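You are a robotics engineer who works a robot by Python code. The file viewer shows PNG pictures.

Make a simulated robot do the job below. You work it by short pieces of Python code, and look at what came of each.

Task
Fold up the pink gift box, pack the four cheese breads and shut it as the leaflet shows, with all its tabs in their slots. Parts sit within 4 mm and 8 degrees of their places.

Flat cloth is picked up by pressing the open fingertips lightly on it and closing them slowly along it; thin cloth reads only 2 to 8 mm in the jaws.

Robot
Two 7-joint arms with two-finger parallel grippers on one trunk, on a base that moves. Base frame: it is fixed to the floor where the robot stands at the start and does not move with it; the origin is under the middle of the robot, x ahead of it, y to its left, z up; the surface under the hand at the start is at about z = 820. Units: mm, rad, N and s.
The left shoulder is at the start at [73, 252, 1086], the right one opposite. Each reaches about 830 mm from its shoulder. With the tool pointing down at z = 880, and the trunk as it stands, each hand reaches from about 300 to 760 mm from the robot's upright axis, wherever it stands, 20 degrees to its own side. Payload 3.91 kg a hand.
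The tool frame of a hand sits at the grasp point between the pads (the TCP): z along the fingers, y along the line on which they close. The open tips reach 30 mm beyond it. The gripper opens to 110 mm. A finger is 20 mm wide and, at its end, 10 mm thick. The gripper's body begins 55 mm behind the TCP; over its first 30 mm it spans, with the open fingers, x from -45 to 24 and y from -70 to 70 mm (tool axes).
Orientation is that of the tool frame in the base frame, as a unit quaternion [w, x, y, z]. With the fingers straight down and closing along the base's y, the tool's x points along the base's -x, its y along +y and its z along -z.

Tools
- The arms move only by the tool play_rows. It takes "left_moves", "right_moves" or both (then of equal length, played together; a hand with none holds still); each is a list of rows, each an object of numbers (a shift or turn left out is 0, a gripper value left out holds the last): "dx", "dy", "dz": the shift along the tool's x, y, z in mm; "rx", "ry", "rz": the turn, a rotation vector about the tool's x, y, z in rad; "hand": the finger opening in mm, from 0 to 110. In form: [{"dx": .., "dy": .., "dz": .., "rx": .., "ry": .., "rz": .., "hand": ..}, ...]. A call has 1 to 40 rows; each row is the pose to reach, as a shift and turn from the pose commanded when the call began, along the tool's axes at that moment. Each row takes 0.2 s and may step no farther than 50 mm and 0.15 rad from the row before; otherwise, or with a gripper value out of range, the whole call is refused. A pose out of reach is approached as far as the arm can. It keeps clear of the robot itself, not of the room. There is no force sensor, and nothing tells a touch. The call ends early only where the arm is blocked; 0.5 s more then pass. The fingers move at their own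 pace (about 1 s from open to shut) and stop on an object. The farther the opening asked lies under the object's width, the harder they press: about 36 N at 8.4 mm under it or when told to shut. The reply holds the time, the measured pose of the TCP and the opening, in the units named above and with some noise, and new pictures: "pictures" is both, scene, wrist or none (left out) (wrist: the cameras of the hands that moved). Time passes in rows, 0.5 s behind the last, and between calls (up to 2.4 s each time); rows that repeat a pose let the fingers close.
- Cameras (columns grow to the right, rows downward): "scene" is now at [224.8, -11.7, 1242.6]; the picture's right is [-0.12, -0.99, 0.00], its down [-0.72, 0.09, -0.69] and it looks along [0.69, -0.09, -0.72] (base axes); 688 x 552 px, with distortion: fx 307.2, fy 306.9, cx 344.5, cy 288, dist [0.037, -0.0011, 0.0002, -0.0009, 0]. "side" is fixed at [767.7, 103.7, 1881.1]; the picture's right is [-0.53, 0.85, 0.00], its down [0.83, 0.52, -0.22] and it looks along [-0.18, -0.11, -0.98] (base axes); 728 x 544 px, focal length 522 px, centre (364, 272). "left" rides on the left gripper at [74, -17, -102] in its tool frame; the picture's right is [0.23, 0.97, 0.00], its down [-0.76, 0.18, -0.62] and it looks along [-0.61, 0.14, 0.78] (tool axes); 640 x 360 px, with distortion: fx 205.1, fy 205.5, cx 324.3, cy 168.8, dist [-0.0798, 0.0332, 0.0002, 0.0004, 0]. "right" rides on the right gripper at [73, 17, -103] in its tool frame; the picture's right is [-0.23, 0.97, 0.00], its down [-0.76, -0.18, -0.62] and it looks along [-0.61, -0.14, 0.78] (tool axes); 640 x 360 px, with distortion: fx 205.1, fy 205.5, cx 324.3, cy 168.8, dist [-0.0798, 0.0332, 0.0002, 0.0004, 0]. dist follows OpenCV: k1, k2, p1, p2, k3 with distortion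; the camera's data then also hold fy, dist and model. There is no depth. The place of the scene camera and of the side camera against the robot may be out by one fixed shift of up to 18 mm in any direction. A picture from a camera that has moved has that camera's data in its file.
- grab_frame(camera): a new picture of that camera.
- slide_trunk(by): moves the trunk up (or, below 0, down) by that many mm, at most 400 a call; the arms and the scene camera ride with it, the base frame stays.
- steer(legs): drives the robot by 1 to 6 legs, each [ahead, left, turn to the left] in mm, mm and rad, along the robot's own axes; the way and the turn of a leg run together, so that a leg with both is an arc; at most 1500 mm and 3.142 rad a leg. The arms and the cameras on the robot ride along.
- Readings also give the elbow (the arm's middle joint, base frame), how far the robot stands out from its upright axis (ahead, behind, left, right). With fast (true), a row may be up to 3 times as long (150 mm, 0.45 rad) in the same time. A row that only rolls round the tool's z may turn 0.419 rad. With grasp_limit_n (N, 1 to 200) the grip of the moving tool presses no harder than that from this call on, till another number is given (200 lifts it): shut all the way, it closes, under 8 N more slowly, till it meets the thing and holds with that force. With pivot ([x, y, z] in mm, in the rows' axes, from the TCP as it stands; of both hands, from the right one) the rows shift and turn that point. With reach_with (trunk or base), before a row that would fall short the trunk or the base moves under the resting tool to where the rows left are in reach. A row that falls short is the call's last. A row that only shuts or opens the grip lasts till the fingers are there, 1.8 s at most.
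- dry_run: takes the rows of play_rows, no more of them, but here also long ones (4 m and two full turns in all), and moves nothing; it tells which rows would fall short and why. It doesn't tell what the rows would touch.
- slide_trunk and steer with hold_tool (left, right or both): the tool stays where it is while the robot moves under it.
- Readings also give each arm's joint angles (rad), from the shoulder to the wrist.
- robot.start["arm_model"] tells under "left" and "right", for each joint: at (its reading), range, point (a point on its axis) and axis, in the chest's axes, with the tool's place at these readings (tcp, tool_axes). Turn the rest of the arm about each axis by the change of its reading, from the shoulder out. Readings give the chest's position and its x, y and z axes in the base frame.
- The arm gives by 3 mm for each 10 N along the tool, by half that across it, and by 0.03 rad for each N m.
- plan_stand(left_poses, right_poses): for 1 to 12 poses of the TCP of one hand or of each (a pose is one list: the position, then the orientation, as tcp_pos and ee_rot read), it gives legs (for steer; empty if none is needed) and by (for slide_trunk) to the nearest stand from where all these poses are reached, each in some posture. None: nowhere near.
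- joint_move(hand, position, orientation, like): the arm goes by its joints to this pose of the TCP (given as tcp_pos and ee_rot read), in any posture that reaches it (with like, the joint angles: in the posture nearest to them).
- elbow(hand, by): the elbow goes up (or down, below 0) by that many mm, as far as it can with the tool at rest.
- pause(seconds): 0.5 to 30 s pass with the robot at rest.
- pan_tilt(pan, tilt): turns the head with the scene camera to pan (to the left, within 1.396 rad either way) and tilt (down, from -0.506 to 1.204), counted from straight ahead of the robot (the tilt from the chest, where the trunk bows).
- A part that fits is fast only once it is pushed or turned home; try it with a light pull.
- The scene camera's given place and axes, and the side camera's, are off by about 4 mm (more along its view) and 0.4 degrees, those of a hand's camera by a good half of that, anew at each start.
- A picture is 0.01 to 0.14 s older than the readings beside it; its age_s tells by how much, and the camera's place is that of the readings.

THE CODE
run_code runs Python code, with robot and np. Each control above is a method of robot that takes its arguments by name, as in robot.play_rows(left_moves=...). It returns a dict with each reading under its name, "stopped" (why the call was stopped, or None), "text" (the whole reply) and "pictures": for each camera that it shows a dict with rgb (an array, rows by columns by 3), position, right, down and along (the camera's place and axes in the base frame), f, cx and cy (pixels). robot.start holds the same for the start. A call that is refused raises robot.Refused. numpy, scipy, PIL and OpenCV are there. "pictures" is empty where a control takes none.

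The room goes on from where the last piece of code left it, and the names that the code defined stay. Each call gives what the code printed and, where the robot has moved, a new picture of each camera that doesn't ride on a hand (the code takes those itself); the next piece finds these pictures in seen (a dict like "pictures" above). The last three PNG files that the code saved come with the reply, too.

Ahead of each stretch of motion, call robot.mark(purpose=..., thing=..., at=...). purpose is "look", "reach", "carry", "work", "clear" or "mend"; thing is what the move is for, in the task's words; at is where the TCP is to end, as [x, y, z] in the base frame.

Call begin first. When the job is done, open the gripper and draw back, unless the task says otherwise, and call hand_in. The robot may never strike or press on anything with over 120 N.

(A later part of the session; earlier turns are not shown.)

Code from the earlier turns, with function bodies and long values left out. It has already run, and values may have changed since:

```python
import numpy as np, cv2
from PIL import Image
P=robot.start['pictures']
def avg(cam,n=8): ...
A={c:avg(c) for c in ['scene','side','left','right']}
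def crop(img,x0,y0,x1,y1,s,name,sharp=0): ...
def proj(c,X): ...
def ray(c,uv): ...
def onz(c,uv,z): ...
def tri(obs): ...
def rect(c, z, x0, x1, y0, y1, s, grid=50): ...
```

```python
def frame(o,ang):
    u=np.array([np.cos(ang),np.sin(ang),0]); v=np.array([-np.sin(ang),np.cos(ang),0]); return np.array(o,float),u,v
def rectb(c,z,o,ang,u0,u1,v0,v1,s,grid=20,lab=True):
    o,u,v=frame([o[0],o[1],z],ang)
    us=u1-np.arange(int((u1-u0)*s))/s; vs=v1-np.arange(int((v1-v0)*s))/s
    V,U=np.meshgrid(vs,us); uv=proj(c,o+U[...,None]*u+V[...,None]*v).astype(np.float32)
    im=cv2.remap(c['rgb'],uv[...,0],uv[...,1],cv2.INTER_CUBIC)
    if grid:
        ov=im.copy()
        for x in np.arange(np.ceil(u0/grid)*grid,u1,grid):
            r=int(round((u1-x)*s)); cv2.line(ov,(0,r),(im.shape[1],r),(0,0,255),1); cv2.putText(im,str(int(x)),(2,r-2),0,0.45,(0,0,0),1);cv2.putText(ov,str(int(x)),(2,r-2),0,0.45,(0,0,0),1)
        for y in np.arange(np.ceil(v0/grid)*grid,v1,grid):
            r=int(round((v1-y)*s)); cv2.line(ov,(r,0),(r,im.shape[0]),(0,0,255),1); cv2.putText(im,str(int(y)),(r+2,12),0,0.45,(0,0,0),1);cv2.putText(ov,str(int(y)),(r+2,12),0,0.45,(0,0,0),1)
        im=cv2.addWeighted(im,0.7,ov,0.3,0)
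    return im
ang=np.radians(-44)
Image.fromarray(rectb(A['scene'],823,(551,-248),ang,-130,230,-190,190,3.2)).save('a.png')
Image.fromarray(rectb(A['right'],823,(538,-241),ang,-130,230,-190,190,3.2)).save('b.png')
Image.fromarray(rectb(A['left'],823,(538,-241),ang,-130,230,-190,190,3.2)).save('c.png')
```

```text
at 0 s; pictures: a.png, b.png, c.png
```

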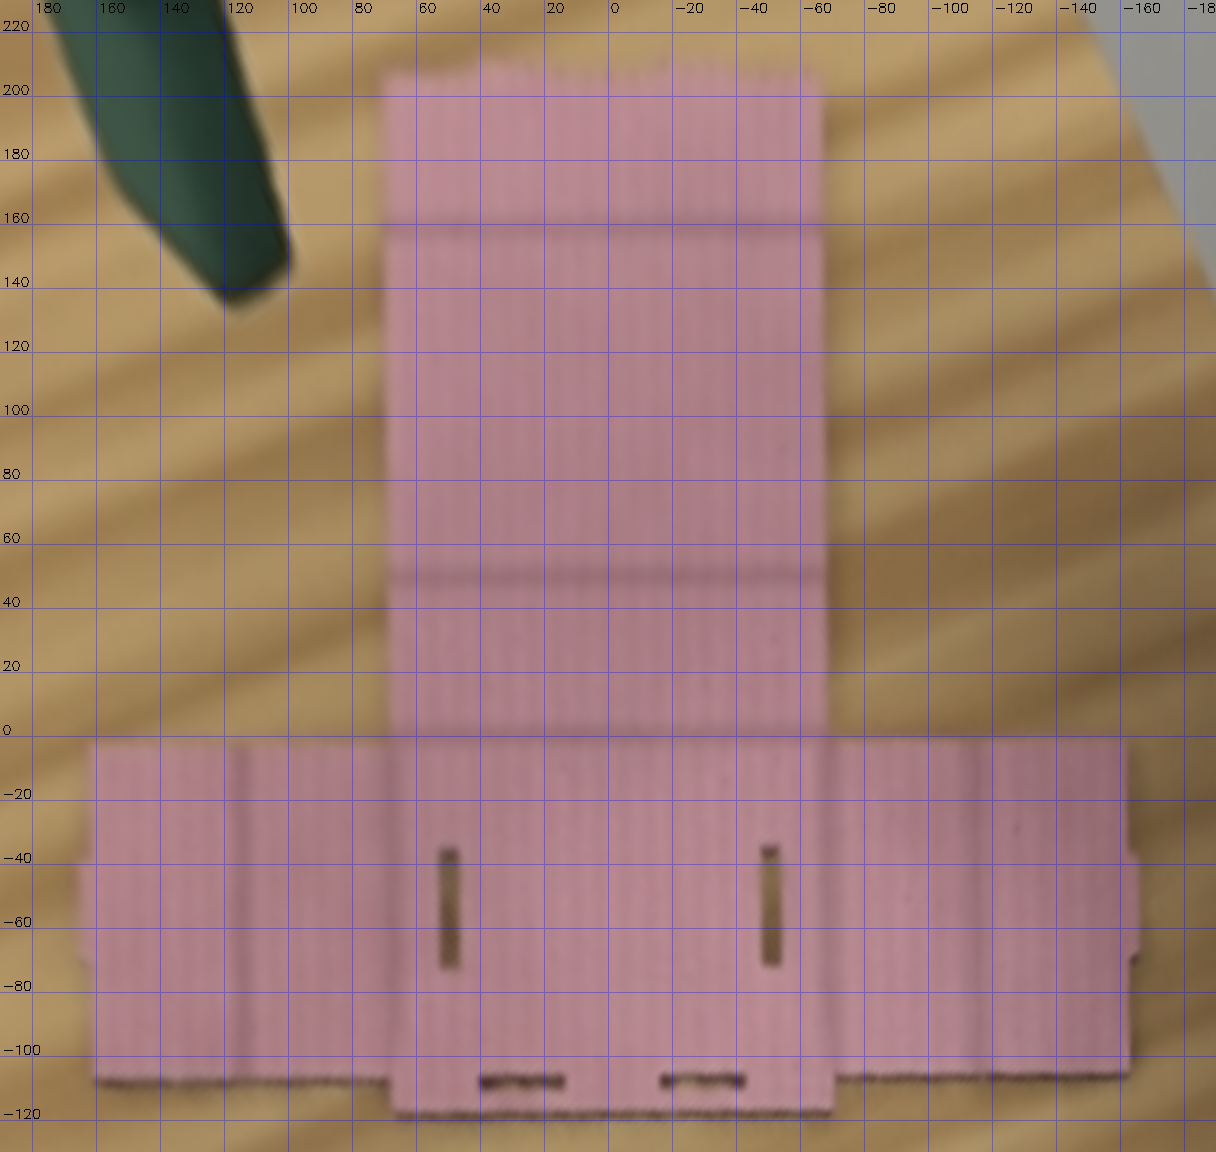

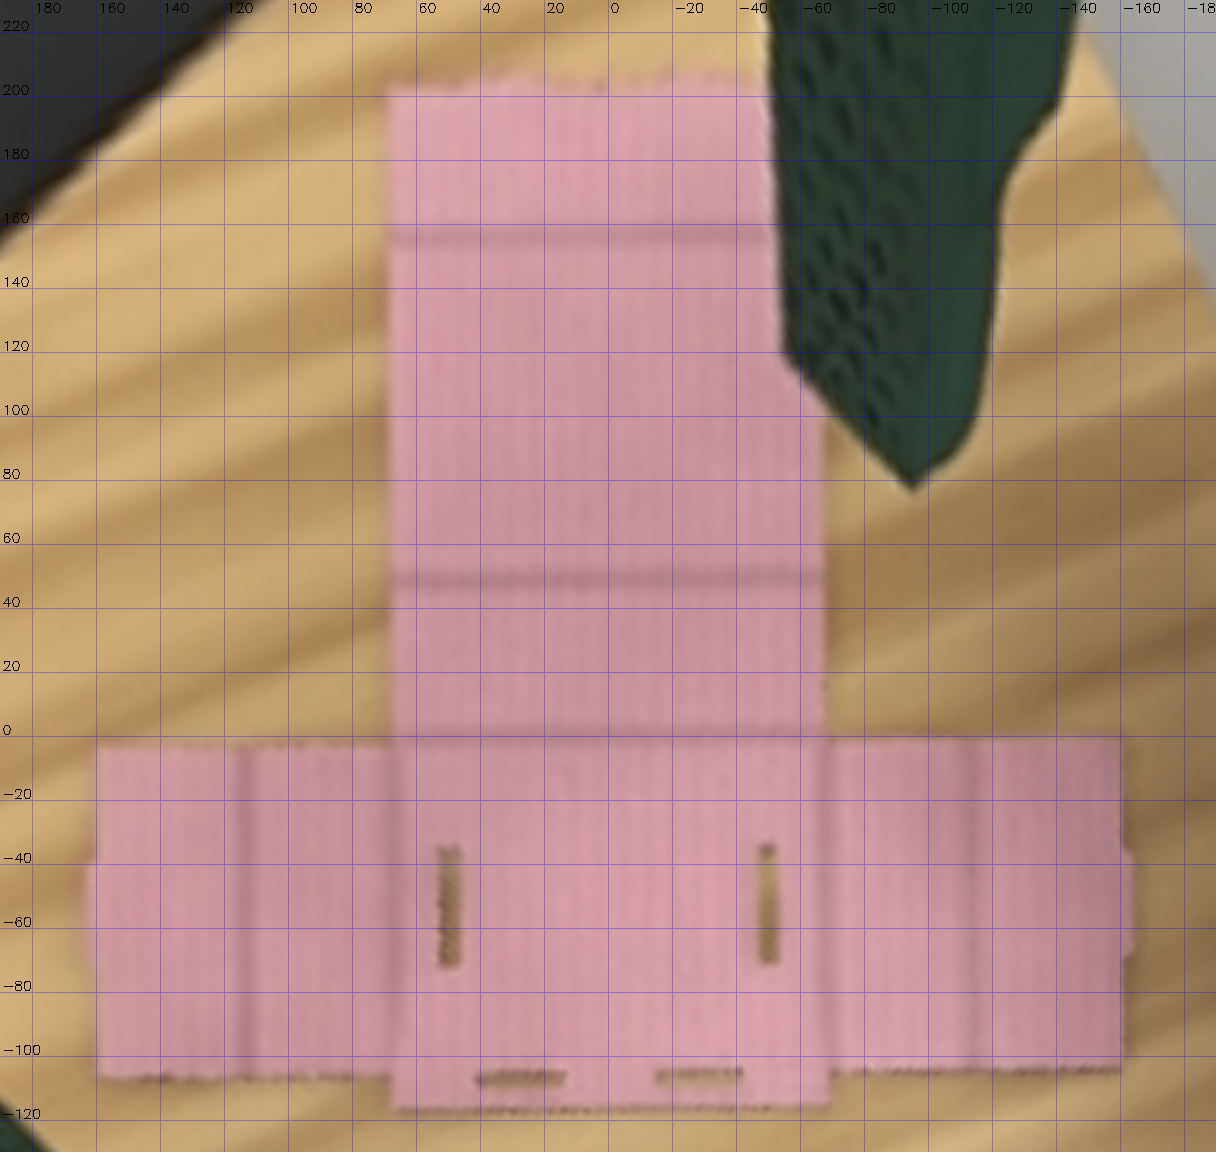

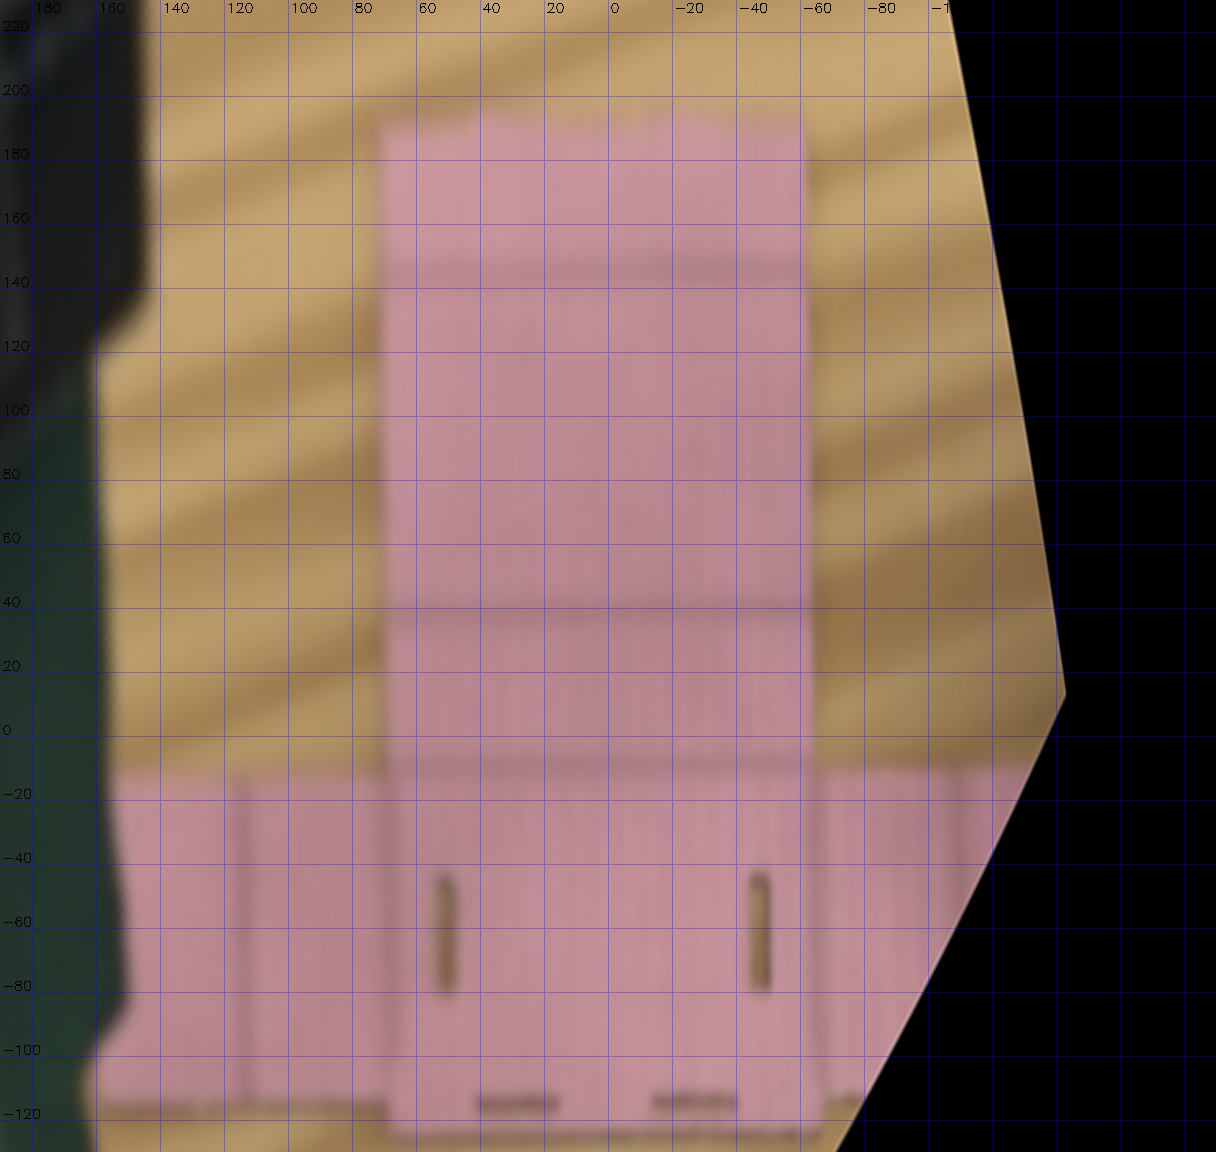

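```python
Image.fromarray(rect(A['side'],820,-200,1000,-700,700,0.9,100)).save('a.png')
crop(A['scene']['rgb'],400,0,688,260,4,'b.png')
crop(A['side']['rgb'],190,0,728,290,2.6,'c.png') if False else Image.fromarray(cv2.resize(A['side']['rgb'][0:290,190:728],None,fx=2.6,fy=2.6,interpolation=cv2.INTER_CUBIC)).save('c.png')
```

```text
at 0 s; pictures: a.png, b.png, c.png
```

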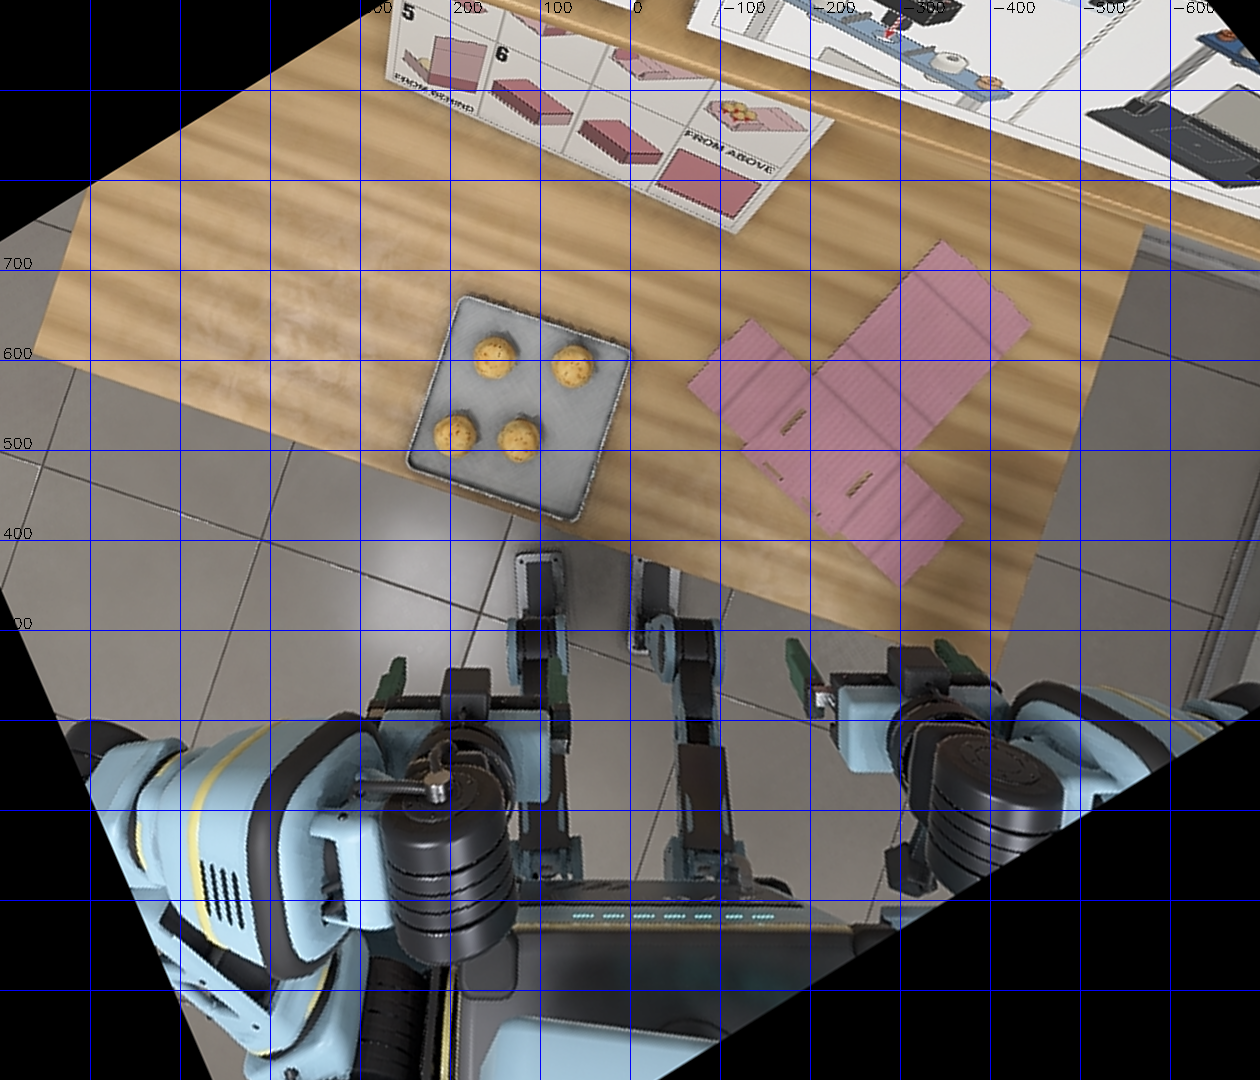

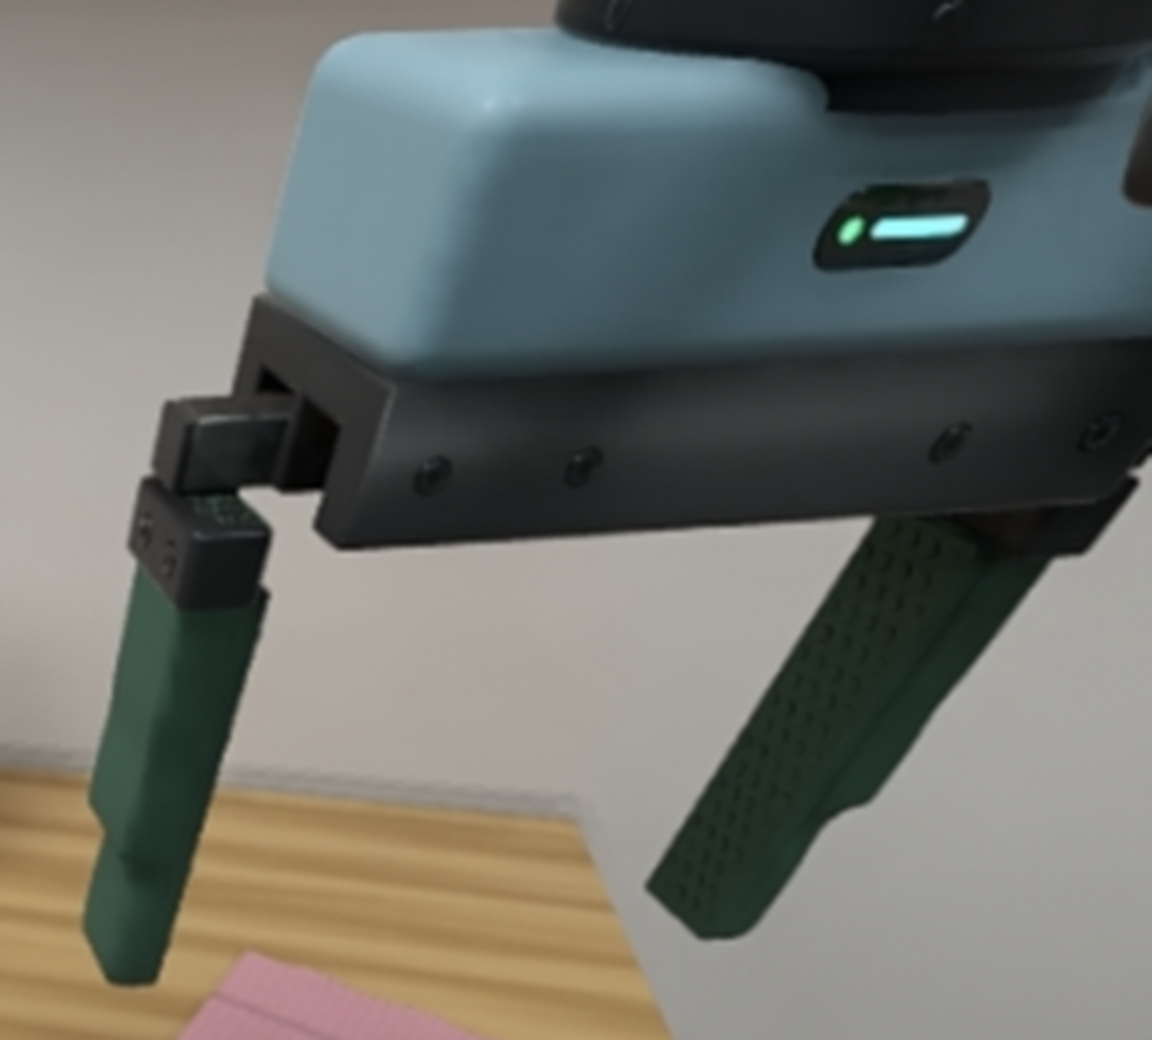

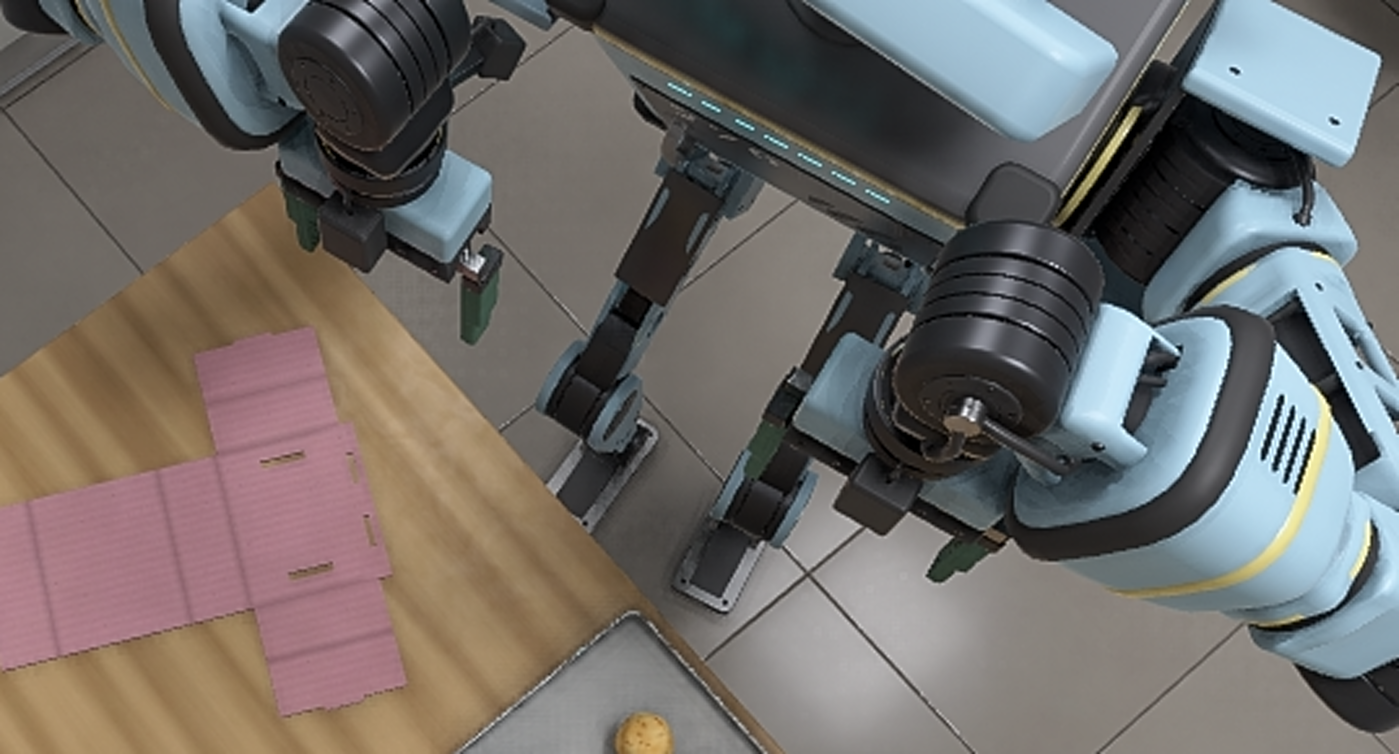

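```python
from scipy.spatial.transform import Rotation as Rot
def q2R(q): return Rot.from_quat([q[1],q[2],q[3],q[0]]).as_matrix()
def R2q(R):
    x,y,z,w=Rot.from_matrix(R).as_quat(); return [w,x,y,z]
S=robot.start
def pose(r,h): return np.array(r[h+'_tcp_pos'],float), q2R(r[h+'_ee_rot'])
def finger_lines(p,R,op):
    L=[]
    for s in (1,-1):
        c=[np.array([x,s*(op/2+y),z]) for z in (30,-40) for x,y in ((-10,0),(10,0),(10,10),(-10,10))]
        for i in range(4):
            L+= [(c[i],c[(i+1)%4]),(c[i],c[i+4])]
    return [(p+R@a,p+R@b) for a,b in L]
def view(c,box,s,lines=(),pts=(),col=(255,0,0),sharp=0):
    x0,y0,x1,y1=box
    im=cv2.resize(c['rgb'][y0:y1,x0:x1],None,fx=s,fy=s,interpolation=cv2.INTER_CUBIC)
    if sharp:
        b=cv2.GaussianBlur(im,(0,0),s*1.2); im=cv2.addWeighted(im,1+sharp,b,-sharp,0)
    for a,b in lines:
        X=np.linspace(a,b,12)
        if ((X-c['position'])@c['along']).min()<5: continue
        uv=(proj(c,X)-[x0,y0]+0.5)*s-0.5
        if np.abs(uv).max()>1e4: continue
        cv2.polylines(im,[np.round(uv*8).astype(np.int32)],False,col,1,cv2.LINE_AA,3)
    for X in pts:
        uv=(proj(c,X)-[x0,y0]+0.5)*s-0.5; cv2.circle(im,tuple(np.round(uv).astype(int)),3,(0,255,255),1)
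    return im
def save(n,*ims):
    h=max(i.shape[0] for i in ims)
    Image.fromarray(np.hstack([np.pad(i,((0,h-i.shape[0]),(0,0),(0,0))) for i in ims])).save(n)
pr,Rr=pose(S,'right'); pl,Rl=pose(S,'left')
FR=finger_lines(pr,Rr,110); FL=finger_lines(pl,Rl,110)
save('a.png',view(A['right'],(190,130,280,230),8,FR),view(A['right'],(385,95,485,195),8,FR))
save('b.png',view(A['left'],(170,85,270,185),8,FL),view(A['left'],(370,120,460,220),8,FL))
save('c.png',view(A['scene'],(110,160,180,250),7,FL),view(A['scene'],(410,170,470,260),7,FR),view(A['scene'],(550,160,630,250),7,FR))
```

```text
at 0 s; pictures: a.png, b.png, c.png
```

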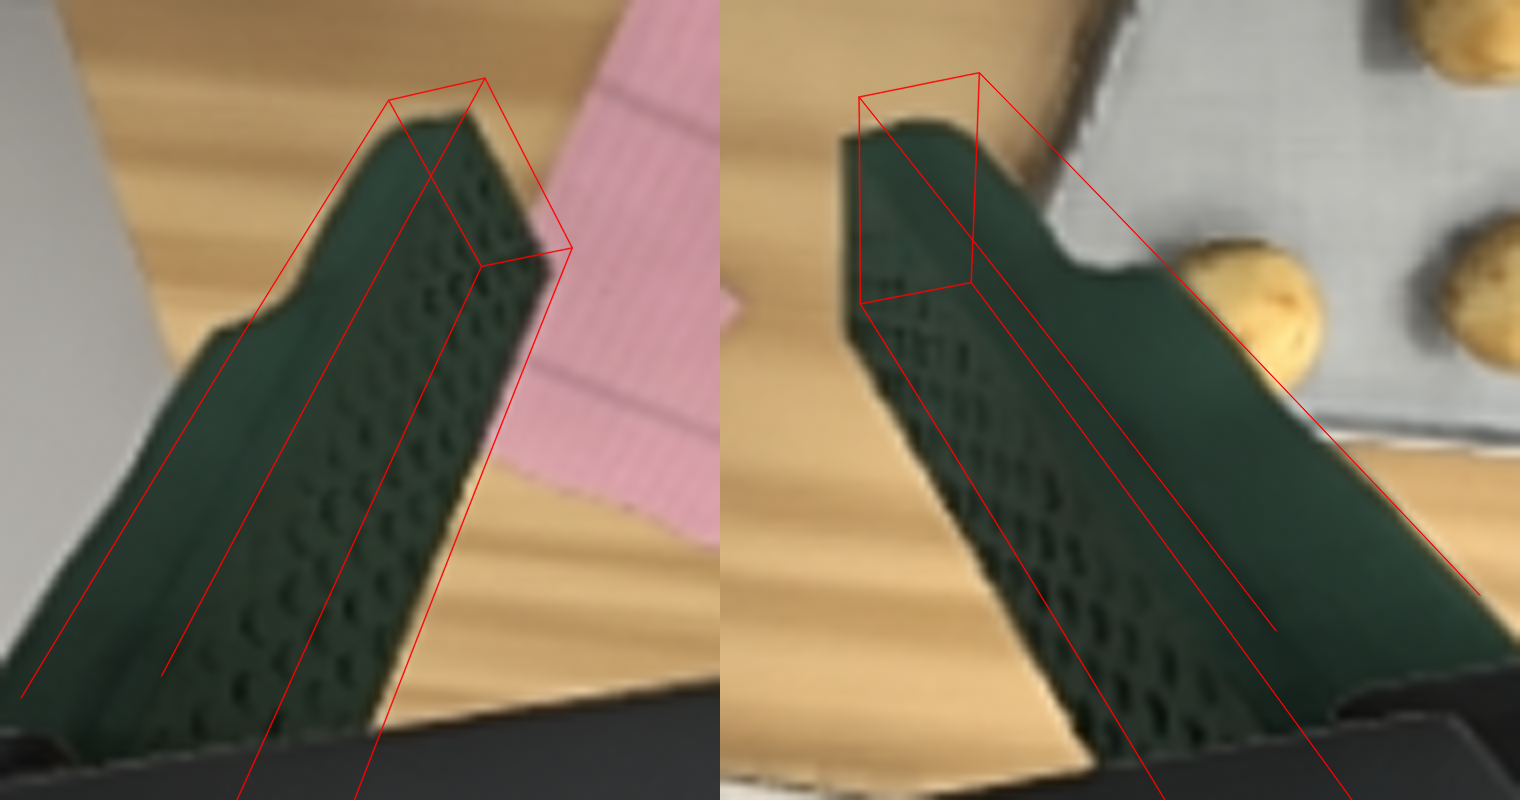

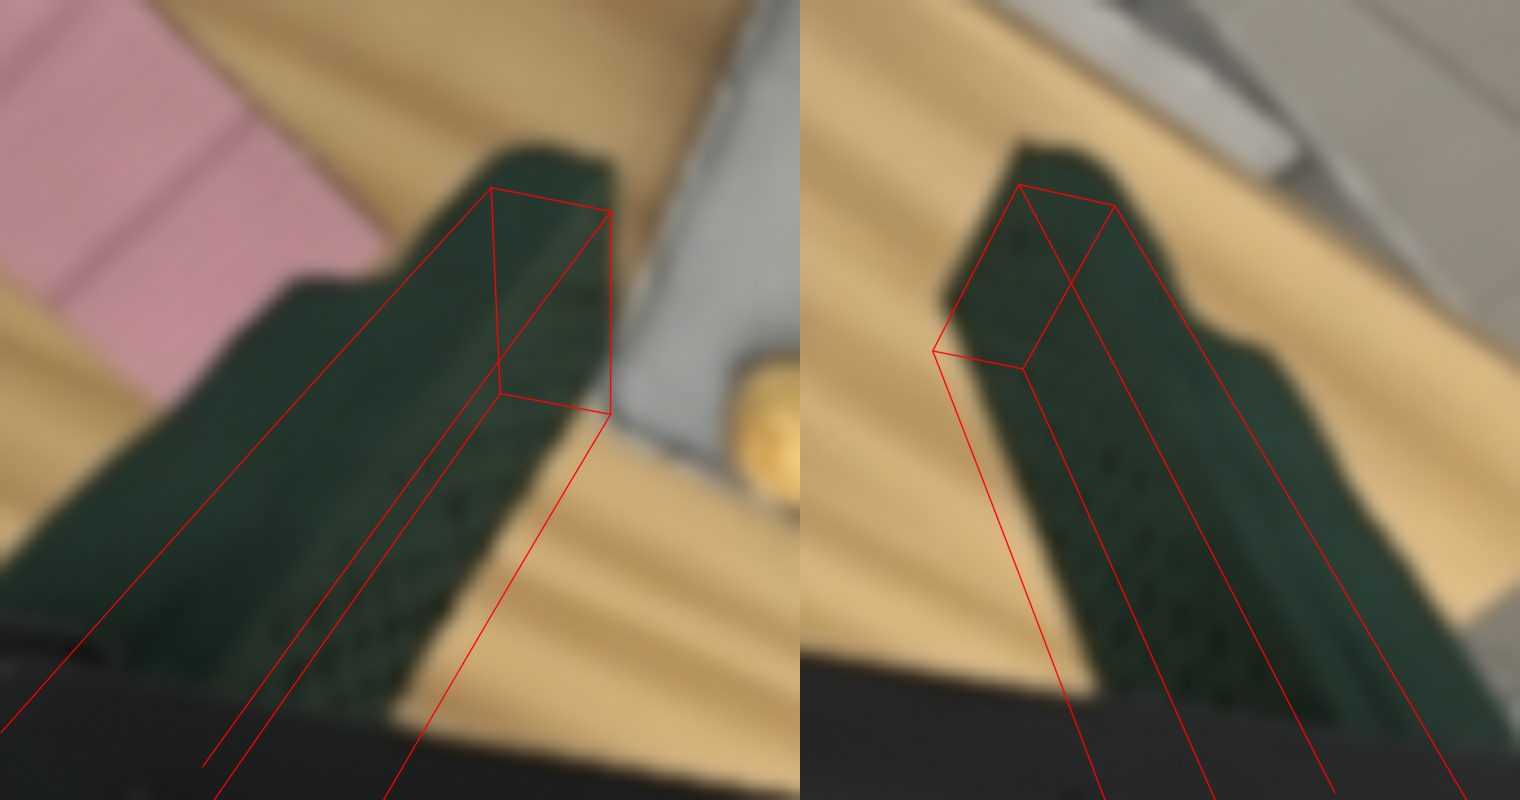

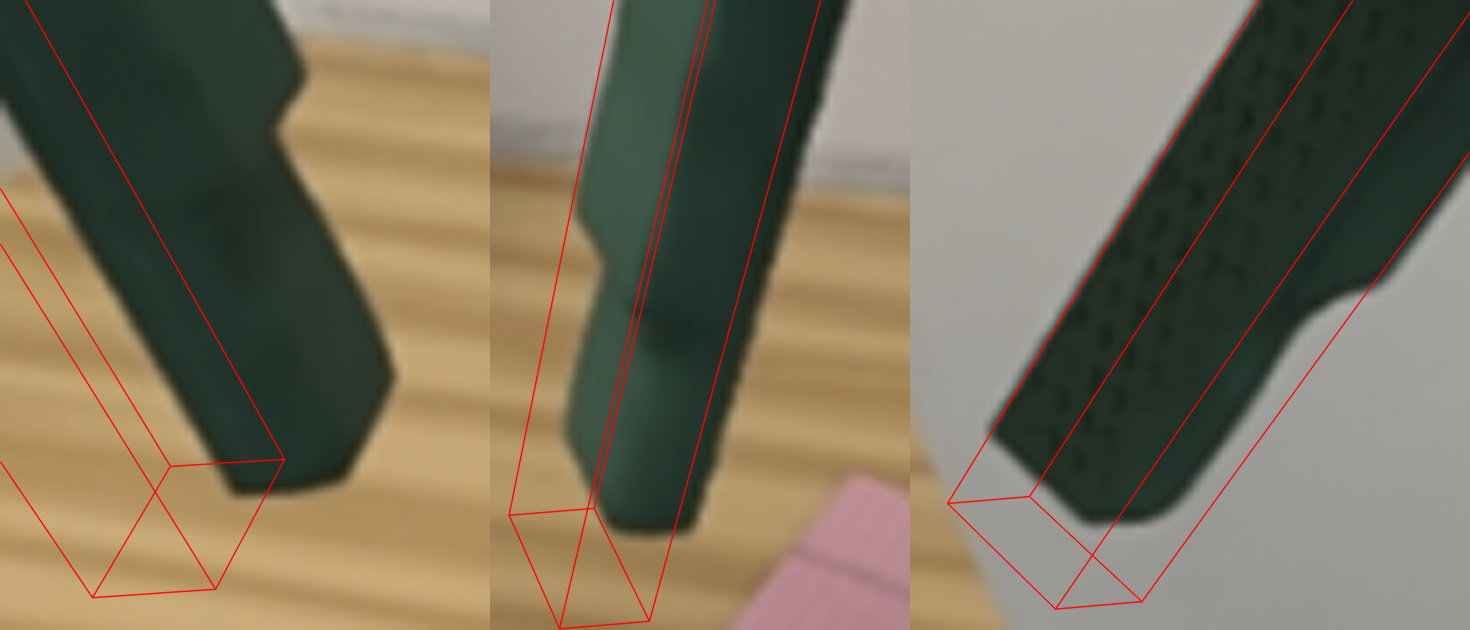

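```python
from scipy.optimize import least_squares
AM=robot.start['arm_model']
def rv(v): return Rot.from_rotvec(v).as_matrix()
def fk_chest(h,q,full=False):
    m=AM[h]; R=np.eye(3); t=np.zeros(3); pts=[]
    for i in range(7):
        a=np.array(m['axis'][i]);a=a/np.linalg.norm(a); p=np.array(m['point'][i]); pts.append(R@p+t)
        Ri=rv(a*(q[i]-m['at'][i])); t=R@(p-Ri@p)+t; R=R@Ri
    T=np.array(m['tool_axes']).T
    u_,s_,v_=np.linalg.svd(T); T=u_@v_
    if full: return R@np.array(m['tcp'])+t,R@T,np.array(pts)
    return R@np.array(m['tcp'])+t,R@T
def chest(r): return np.array(r['chest position']),np.array(r['chest axes']).T
def chest_at(x,y,hd,dz=0):
    c,C=chest(S); Rz=rv([0,0,hd]); return np.array([x,y,dz])+Rz@(c-[-2.8,-1.7,0]),Rz@C
for h in('left','right'):
    c,C=chest(S); p,R,pts=fk_chest(h,S[h+'_joint angles'],True); print(c+C@p,S[h+'_tcp_pos'],np.round(C@R,2).tolist(),c+C@pts[3])
def ik(h,p,R,ch,q0,w=0.02):
    c,C=ch; pc=C.T@(p-c); Rc=C.T@R; rg=np.array(AM[h]['range'])
    q0=np.clip(q0,rg[:,0]+1e-3,rg[:,1]-1e-3)
    def f(q):
        a,B=fk_chest(h,q); return np.r_[(a-pc)/10,Rot.from_matrix(B@Rc.T).as_rotvec()*20,w*(q-q0)]
    s=least_squares(f,q0,bounds=(rg[:,0],rg[:,1]),max_nfev=60); e=s.fun
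    return s.x,np.linalg.norm(e[:3])*10,np.linalg.norm(e[3:6])/20,np.min(np.r_[s.x-rg[:,0],rg[:,1]-s.x])
BO=np.array([537.,-240.,823.]); BA=np.radians(-43.7)
def BR(): return rv([0,0,BA])
def B(u,v,z=0): return BO+BR()@np.array([u,v,z])
def toB(X): return BR().T@(np.asarray(X)-BO)
def Rside(sg,al,cam_out=True):
    # sg=+1 left flap, -1 right flap; al: angle (deg) of wrist direction from outward horizontal
    a=np.radians(al); z=-np.array([0,sg*np.cos(a),np.sin(a)]); x=np.array([0,sg*np.sin(a),-np.cos(a)])
    if not cam_out: x=-x
    return BR()@np.stack([x,np.cross(z,x),z],1)
def test(stand,cam_out=True):
    ch=chest_at(*stand); out=[]
    for h,sg in(('right',-1),('left',1)):
        q=np.array(S[h+'_joint angles'])
        for (v,z,al) in [(150,0,90),(150,0,50),(68,85,90),(68,85,125),(50,10,120),(35,0,55)]:
            R=Rside(sg,al,cam_out); p=B(-54,sg*v,z)-R[:,2]*30
            q,ep,er,mg=ik(h,p,R,ch,q); out.append((h,v,z,al,round(ep),round(er,2),round(mg,2),np.round(q,1).tolist()))
    return out
for st in [(0,0,0),(90,10,np.radians(-30)),(140,70,np.radians(-38))]:
    print(st)
    for o in test(st): print('  ',o)
```

```text
[ 401.08083821  160.59922215 1150.58897473] [403.3, 159.8, 1151.6] [[-1.0, -0.0, -0.0], [-0.0, 1.0, -0.0], [0.0, -0.0, -1.0]] [ 334.17463104  426.95572794 1199.07208393]
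[ 402.27569438 -155.38151259 1117.9936343 ] [403.5, -155.2, 1119.2] [[-1.0, 0.0, -0.0], [0.0, 1.0, -0.0], [0.0, -0.0, -1.0]] [ 346.97423951 -423.64361798 1165.89858118]
(0, 0, 0)
   ('right', 150, 0, 90, 0, np.float64(0.0), np.float64(0.06), [1.9, 1.2, -1.5, 2.3, -1.7, 1.5, -2.9])
   ('right', 150, 0, 50, 0, np.float64(0.0), np.float64(0.0), [0.3, 2.0, -0.5, 2.4, -1.9, 0.1, -3.0])
   ('right', 68, 85, 90, 0, np.float64(0.0), np.float64(0.0), [-0.2, 2.4, 0.7, 2.1, -1.1, 1.1, -3.0])
   ('right', 68, 85, 125, 0, np.float64(0.0), np.float64(0.0), [-0.8, 2.6, 1.2, 1.7, -1.2, 1.9, -2.9])
   ('right', 50, 10, 120, 0, np.float64(0.0), np.float64(0.0), [-1.0, 2.6, 1.3, 1.7, -1.4, 1.8, -2.9])
   ('right', 35, 0, 55, 0, np.float64(0.0), np.float64(0.02), [-1.1, 1.9, 1.4, 2.3, -1.9, 0.8, -2.9])
   ('left', 150, 0, 90, 0, np.float64(0.0), np.float64(0.07), [2.1, -0.3, -1.7, 0.5, 1.6, -1.5, -1.5])
   ('left', 150, 0, 50, 18, np.float64(0.09), np.float64(0.12), [1.9, -0.3, -1.3, 0.2, 1.8, -1.6, -1.9])
   ('left', 68, 85, 90, 0, np.float64(0.0), np.float64(0.01), [2.2, -0.4, -1.5, 0.7, 1.6, -1.6, -1.3])
   ('left', 68, 85, 125, 24, np.float64(0.11), np.float64(0.0), [2.1, -0.4, -1.6, 1.0, 1.1, -1.8, -1.0])
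   ('left', 50, 10, 120, 25, np.float64(0.12), np.float64(0.0), [2.0, -0.4, -1.6, 1.0, 1.0, -1.7, -1.0])
   ('left', 35, 0, 55, 0, np.float64(0.0), np.float64(0.0), [1.8, -0.4, -1.0, 0.4, 1.5, -1.6, -1.6])
(90, 10, np.float64(-0.5235987755982988))
   ('right', 150, 0, 90, 1, np.float64(0.01), np.float64(0.0), [2.3, 0.6, -1.9, 2.1, -1.6, 1.3, -3.0])
   ('right', 150, 0, 50, 4, np.float64(0.04), np.float64(0.0), [2.6, 0.8, -2.6, 2.3, -1.8, 0.2, -3.0])
   ('right', 68, 85, 90, 0, np.float64(0.0), np.float64(0.0), [2.4, 0.4, -1.8, 1.9, -1.4, 1.4, -3.0])
   ('right', 68, 85, 125, 2, np.float64(0.01), np.float64(0.0), [2.3, 0.0, -1.8, 1.5, -1.3, 2.0, -3.0])
   ('right', 50, 10, 120, 1, np.float64(0.01), np.float64(0.0), [2.0, 0.0, -1.7, 1.5, -1.6, 2.0, -3.0])
   ('right', 35, 0, 55, 0, np.float64(0.0), np.float64(0.0), [2.0, 0.7, -1.7, 2.1, -1.8, 0.8, -3.0])
   ('left', 150, 0, 90, 0, np.float64(0.0), np.float64(0.47), [2.0, 0.7, -1.6, 1.9, 1.5, -1.5, -0.6])
   ('left', 150, 0, 50, 0, np.float64(0.0), np.float64(0.78), [1.7, 0.9, -1.3, 1.7, 1.9, -1.2, -1.1])
   ('left', 68, 85, 90, 0, np.float64(0.0), np.float64(0.35), [2.1, 0.5, -1.5, 1.8, 1.6, -1.7, -0.4])
   ('left', 68, 85, 125, 0, np.float64(0.0), np.float64(0.02), [2.3, 0.1, -1.7, 1.7, 1.5, -2.0, -0.3])
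   ('left', 50, 10, 120, 0, np.float64(0.0), np.float64(0.15), [2.1, 0.1, -1.8, 1.7, 1.5, -1.9, -0.3])
   ('left', 35, 0, 55, 0, np.float64(0.0), np.float64(0.68), [1.8, 0.7, -1.4, 1.8, 1.7, -1.2, -0.8])
(140, 70, np.float64(-0.6632251157578453))
   ('right', 150, 0, 90, 12, np.float64(0.12), np.float64(0.0), [2.5, 0.5, -2.2, 2.2, -1.6, 1.0, -3.0])
   ('right', 150, 0, 50, 18, np.float64(0.16), np.float64(0.0), [2.6, 0.8, -2.6, 2.3, -1.9, 0.2, -3.0])
   ('right', 68, 85, 90, 9, np.float64(0.08), np.float64(0.0), [2.1, 0.4, -1.4, 2.0, -1.6, 1.7, -3.0])
   ('right', 68, 85, 125, 10, np.float64(0.07), np.float64(0.0), [2.3, 0.1, -1.7, 1.6, -1.4, 2.0, -3.0])
   ('right', 50, 10, 120, 8, np.float64(0.06), np.float64(0.0), [2.1, 0.1, -1.7, 1.6, -1.6, 1.9, -3.0])
   ('right', 35, 0, 55, 4, np.float64(0.05), np.float64(0.0), [2.7, 0.3, -2.5, 2.1, -1.6, 0.1, -3.0])
   ('left', 150, 0, 90, 0, np.float64(0.0), np.float64(0.41), [1.9, 0.7, -1.5, 2.0, 1.4, -1.6, -0.4])
   ('left', 150, 0, 50, 0, np.float64(0.0), np.float64(0.59), [1.6, 1.0, -1.2, 1.9, 1.8, -1.1, -0.9])
   ('left', 68, 85, 90, 0, np.float64(0.0), np.float64(0.29), [2.1, 0.4, -1.4, 1.9, 1.6, -1.7, -0.2])
   ('left', 68, 85, 125, 0, np.float64(0.0), np.float64(0.0), [2.3, 0.1, -1.7, 1.6, 1.6, -2.0, -0.1])
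   ('left', 50, 10, 120, 0, np.float64(0.0), np.float64(0.14), [2.1, 0.1, -1.8, 1.6, 1.5, -1.9, -0.1])
   ('left', 35, 0, 55, 0, np.float64(0.0), np.float64(0.56), [1.8, 0.7, -1.4, 1.9, 1.6, -1.0, -0.5])
at 0 s; pictures: none, as the robot has not moved
```

```python
from scipy.ndimage import map_coordinates, gaussian_filter1d
CAL={k:np.zeros(6) for k in('left','right','scene','side')}
def cor(c,k,x=None):
    x=CAL[k] if x is None else x
    M=np.stack([c['right'],c['down'],c['along']],1); u_,s_,v_=np.linalg.svd(M); M=u_@v_
    d=dict(c); d['position']=c['position']+M@x[:3]; M2=M@rv(x[3:]); d['right'],d['down'],d['along']=M2.T; return d
# dims: w1,w2,w3,ub,uf,ulip,u1,u2,u3, slotc
DN=['w1','w2','w3','ub','uf','ulip','u1','u2','u3','wl']
D0=np.array([67.5,114,161,-1.5,-105.5,-116,49,156,203.5,68.])
def feats(D):
    w1,w2,w3,ub,uf,ulip,u1,u2,u3,wl=D; F=[]
    def add(kind,a,b,n,m): 
        for t in np.linspace(0,1,m): F.append((kind,np.array(a)*(1-t)+np.array(b)*t,np.array(n,float)))
    for s in(1,-1):
        add('c',(-95,s*w1),(-12,s*w1),(0,s),6); add('c',(-95,s*w2),(-12,s*w2),(0,s),6)
        add('e',(-96,s*w3),(-80,s*w3),(0,s),3); add('e',(-27,s*w3),(-11,s*w3),(0,s),3)
        add('e',(ub,s*80),(ub,s*150),(1,0),6); add('e',(uf,s*80),(uf,s*150),(-1,0),6)
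        add('e',(12,s*wl),(190,s*wl),(0,s),12); add('e',(u3,s*50),(u3,s*60),(1,0),2)
    for u in(0,u1,u2): add('c',(u,-56),(u,56),(1,0),8)
    add('e',(ulip,-58),(ulip,-50),(-1,0),2);add('e',(ulip,58),(ulip,50),(-1,0),2);add('e',(ulip,-4),(ulip,4),(-1,0),2)
    return F
def samp(img,uv): return np.stack([map_coordinates(img[...,i].astype(float),[uv[...,1],uv[...,0]],order=1,mode='nearest') for i in range(3)],-1)
def detect(c,bp,D,rng=7,use=None):
    Rb=rv([0,0,bp[3]]); out=[]
    for i,(kind,p,n) in enumerate(feats(D)):
        if use is not None and not use(p): continue
        X=bp[:3]+Rb@np.r_[p,0]; N=Rb@np.r_[n,0]; T=np.cross([0,0,1],N)
        if (X-c['position'])@c['along']<20: continue
        ts=np.arange(-rng,rng+.01,.2); G=X+ts[:,None,None]*N+np.linspace(-4,4,9)[None,:,None]*T
        uv=proj(c,G); H,W=c['rgb'].shape[:2]
        if uv[...,0].min()<2 or uv[...,0].max()>W-3 or uv[...,1].min()<2 or uv[...,1].max()>H-3: continue
        raw=samp(c['rgb'],uv); pr=raw.mean(1); L=pr.mean(1); ch=(pr[:,2]-pr[:,1])/L.max()
        rg=(raw[...,0]-raw[...,1])/raw.mean(-1)
        if rg.min()<0.06 or ch[:5].mean()<-0.03: continue
        z=0
        if kind=='c':
            if ch.min()<-0.05: continue
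            Ls=gaussian_filter1d(L,4); d=np.linspace(Ls[0],Ls[-1],len(L))-Ls
            if d.max()<2.0: continue
            wv=np.clip(d-0.5*d.max(),0,None); t=(wv*ts).sum()/wv.sum()
        else:
            if ch[-5:].mean()>-0.15: continue
            vd=c['position']-X; vis=(vd@N)/vd[2]
            if vis>0.25:
                Ls=gaussian_filter1d(L,2); d=np.linspace(Ls[0],Ls[-1],len(L))-Ls
                if d.max()<8: continue
                wv=np.clip(d-0.6*d.max(),0,None); t=(wv*ts).sum()/wv.sum(); z=-1.5
            else:
                h=(ch[:5].mean()+ch[-5:].mean())/2; j=np.argmax(ch<h); t=ts[j-1]+0.2*(ch[j-1]-h)/(ch[j-1]-ch[j])
                if vis>0: z=-1.5
        out.append((i,proj(c,X+t*N),z))
    return out
def res_edges(c,bp,D,det):
    if not det: return np.zeros(0)
    F=feats(D); Rb=rv([0,0,bp[3]])
    X=np.array([bp[:3]+Rb@np.r_[F[i][1],z] for i,uv,z in det]); T=np.array([np.cross([0,0,1],Rb@np.r_[F[i][2],0]) for i,uv,z in det])
    a=proj(c,X); t=proj(c,X+T)-a; t/=np.linalg.norm(t,axis=1)[:,None]; d=np.array([d[1] for d in det])-a
    return d[:,0]*t[:,1]-d[:,1]*t[:,0]
def px(x0,y0,s,X,Y): return np.array([x0+(X+.5)/s-.5,y0+(Y+.5)/s-.5])
# pad corners (tool frame) clicked in the start pictures
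FING=[('right',pr,Rr,A['right'],[((10,-55,30),px(190,130,8,467,109)),((-10,-55,30),px(190,130,8,553,272)),((10,55,30),px(385,95,8,840-720,137)),((-10,55,30),px(385,95,8,844-720,340))]),
      ('left',pl,Rl,A['left'],[((10,-55,30),px(170,85,8,615,160)),((-10,-55,30),px(170,85,8,616,358)),((10,55,30),px(370,120,8,1019-800,138)),((-10,55,30),px(370,120,8,937-800,300))]),
      ('scene',pr,Rr,A['scene'],[((10,-55,30),px(550,160,7,1086-910,526)),((-10,-55,30),px(550,160,7,987-910,431)),((10,55,30),px(410,170,7,694-490,533))]),
      ('scene',pl,Rl,A['scene'],[((10,-55,30),px(110,160,7,232,497))])]
init={'right':np.r_[538,-241,823,np.radians(-43.7)],'scene':np.r_[551,-248,823,np.radians(-43.8)],'left':np.r_[533,-233,823,np.radians(-43.5)],'side':np.r_[537,-253,823,np.radians(-43.7)]}
DET={k:detect(A[k],init[k],D0,rng=8 if k!='side' else 8) for k in init}
print({k:len(v) for k,v in DET.items()})
keys=['left','right','scene','side']
def resid(x):
    bp=x[:4];D=x[4:14]; r=[]
    cx={k:x[14+6*i:20+6*i] for i,k in enumerate(keys)}
    for k in keys: r.append(res_edges(cor(A[k],k,cx[k]),bp,D,DET[k])/0.5)
    for k,p,R,c,L in FING:
        for X,uv in L: r.append((proj(cor(c,k,cx[k]),p+R@np.array(X))-uv)/0.5)
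    for k in keys:
        r.append(cx[k][:3]/(2.5 if k in('left','right') else 12)); r.append(cx[k][3:]/(0.005 if k in('left','right') else 0.007))
    r.append([(bp[2]-823)/5]); return np.concatenate(r)
x0=np.r_[init['right'],D0,np.zeros(24)]
s=least_squares(resid,x0,loss='soft_l1'); x=s.x
print(np.round(x[:3],1),np.degrees(x[3]),dict(zip(DN,np.round(x[4:14],1))))
cov=np.linalg.inv(s.jac.T@s.jac); print('sd',np.round(np.sqrt(np.diag(cov))[:14],2))
for i,k in enumerate(keys): CAL[k]=x[14+6*i:20+6*i]; print(k,np.round(CAL[k][:3],1),np.round(np.degrees(CAL[k][3:]),2),np.std(res_edges(cor(A[k],k),x[:4],x[4:14],DET[k])))
for k,p,R,c,L in FING: print(k,[np.round(proj(cor(c,k),p+R@np.array(X))-uv,1).tolist() for X,uv in L])
BO=x[:3].copy(); BA=x[3]; DIM=x[4:14].copy()
```

```text
{'right': 109, 'scene': 118, 'left': 93, 'side': 118}
[ 537.8 -237.7  821.8] -43.316423983862556 {'w1': np.float64(67.9), 'w2': np.float64(113.8), 'w3': np.float64(161.1), 'ub': np.float64(-1.6), 'uf': np.float64(-106.4), 'ulip': np.float64(-117.1), 'u1': np.float64(48.9), 'u2': np.float64(156.7), 'u3': np.float64(204.1), 'wl': np.float64(68.2)}
sd [1.22 1.32 1.65 0.   0.29 0.44 0.65 0.28 0.55 0.6  0.39 0.85 1.11 0.28]
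left [ 0.1  5.1 -0.4] [ 0.13 -0.11  0.  ] 0.16257330376746038
right [ 0.7 -3.5 -0.7] [-0.22  0.32 -0.13] 0.15296039007256623
scene [-7.3  8.9 -6.3] [-0.32 -0.08 -0.12] 0.15004381718007306
side [7.6 1.8 9.6] [-0.23  0.22 -0.13] 0.10631009264622257
right [[0.2, -0.1], [0.4, 0.4], [-0.2, -0.2], [-0.5, -0.2]]
left [[0.2, -0.4], [-0.0, 0.6], [0.0, -0.6], [-0.4, 0.4]]
scene [[0.2, 0.2], [-0.8, -0.5], [1.3, 0.3]]
scene [[-0.5, -0.4]]
at 0 s; pictures: none, as the robot has not moved
```

```python
def Rb_tool(yaw=0,lean_v=0,lean_u=0):
    # default: fingers down, tool x=-u, closing along v; yaw about up (deg); wrist leans toward +v / +u (deg)
    R0=np.array([[-1,0,0],[0,1,0],[0,0,-1.]])
    return BR()@rv([-np.radians(lean_v),0,0])@rv([0,np.radians(lean_u),0])@rv([0,0,np.radians(yaw)])@R0
def tip(u,v,z,R): return B(u,v,z)-R[:,2]*30
plan={'right':[(-54,-158,0,-90,0,0),(-54,-155,25,-90,30,0),(-54,-114,40,-90,0,0),(-54,-36,5,-90,0,0),(-54,-55,5,0,0,0),(25,-35,0,0,-35,0),(215,0,0,-90,0,0),(150,0,40,-90,0,0),(20,0,150,-90,0,0),(-125,0,30,-90,0,-20)],
      'left':[(25,35,0,0,35,0),(-54,158,0,-90,0,0),(-54,155,25,-90,-30,0),(-54,36,5,-90,0,0),(-54,55,5,0,0,0),(-30,-24,5,-45,0,0),(-78,24,5,45,0,0),(140,40,0,0,35,0)]}
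def test2(stand):
    ch=chest_at(*stand)
    for h in plan:
        q=np.array(S[h+'_joint angles']); o=[]
        for u,v,z,yw,lv,lu in plan[h]:
            R=Rb_tool(yw,lv,lu); q,ep,er,mg=ik(h,tip(u,v,z,R),R,ch,q); o.append('%d/%.2f/%.1f'%(ep,mg,q[3]))
        if h=='left':
            for X in [(520,190),(605,145),(595,60)]:
                R=Rb_tool(45); q,ep,er,mg=ik(h,np.r_[X,855],R,ch,q); o.append('%d/%.2f/%.1f'%(ep,mg,q[3]))
        print('  ',h,' '.join(o))
for st in [(105,-95,-25),(120,-60,-30),(110,-110,-18),(130,-40,-33),(90,-130,-22)]:
    print(st,381-(0.954*st[0]-0.299*st[1])); test2((st[0],st[1],np.radians(st[2])))
print(robot.plan_stand(left_poses=[list(tip(u,v,z,Rb_tool(yw,lv,lu)))+R2q(Rb_tool(yw,lv,lu)) for u,v,z,yw,lv,lu in plan['left']],right_poses=[list(tip(u,v,z,Rb_tool(yw,lv,lu)))+R2q(Rb_tool(yw,lv,lu)) for u,v,z,yw,lv,lu in plan['right']]))
```

```text
(105, -95, -25) 252.425
   right 0/0.25/2.3 0/0.00/1.9 0/0.29/2.1 0/0.35/1.9 0/0.47/1.9 0/0.48/2.0 0/0.31/0.6 0/0.35/1.1 0/0.17/1.5 0/0.17/1.9
   left 0/0.76/1.7 0/0.45/2.1 0/0.05/2.1 0/0.38/2.1 0/0.28/2.1 0/0.45/2.0 0/0.33/2.2 0/0.59/1.1 0/0.01/2.5 0/0.26/2.3 0/0.22/2.3
(120, -60, -30) 248.58
   right 0/0.23/2.2 0/0.00/1.9 0/0.31/2.1 0/0.36/1.9 0/0.45/2.0 0/0.52/2.0 0/0.18/0.4 0/0.35/1.0 0/0.16/1.5 0/0.15/2.0
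   left 0/0.72/1.8 0/0.39/2.1 0/0.05/2.1 0/0.40/2.1 0/0.28/2.1 0/0.42/2.0 0/0.32/2.2 0/0.63/1.2 18/0.00/2.5 0/0.14/2.4 0/0.13/2.4
(110, -110, -18) 243.17000000000002
   right 0/0.13/2.4 0/0.00/2.0 0/0.25/2.3 0/0.33/2.0 0/0.45/2.1 0/0.34/2.2 0/0.47/1.0 0/0.40/1.3 0/0.25/1.7 0/0.24/2.0
   left 0/0.71/1.6 0/0.45/2.0 0/0.09/2.0 0/0.39/2.0 0/0.27/2.0 0/0.31/1.9 0/0.15/2.1 0/0.44/1.0 0/0.07/2.4 0/0.33/2.2 0/0.30/2.2
(130, -40, -33) 245.02
   right 0/0.28/2.2 0/0.00/1.9 0/0.31/2.1 0/0.36/1.9 0/0.51/2.0 0/0.55/2.0 1/0.06/0.2 0/0.38/1.0 0/0.22/1.5 0/0.22/2.0
   left 0/0.68/1.8 0/0.35/2.2 0/0.04/2.1 0/0.39/2.1 0/0.30/2.1 0/0.32/2.0 0/0.14/2.2 0/0.54/1.3 29/0.00/2.5 0/0.07/2.4 0/0.07/2.4
(90, -130, -22) 256.27
   right 0/0.28/2.2 0/0.01/1.9 0/0.30/2.1 0/0.36/1.8 0/0.49/1.9 0/0.48/2.0 0/0.29/0.6 0/0.35/1.1 0/0.16/1.5 0/0.17/1.8
   left 0/0.71/1.7 0/0.44/2.0 0/0.06/2.1 0/0.37/2.1 0/0.26/2.1 0/0.32/2.0 0/0.12/2.2 0/0.40/1.1 0/0.12/2.4 0/0.37/2.1 0/0.31/2.2
{'stopped': None, 'text': 'legs: None\nby: None', 'legs': None, 'by': None, 'pictures': {}}
at 0 s; pictures: scene, side
```

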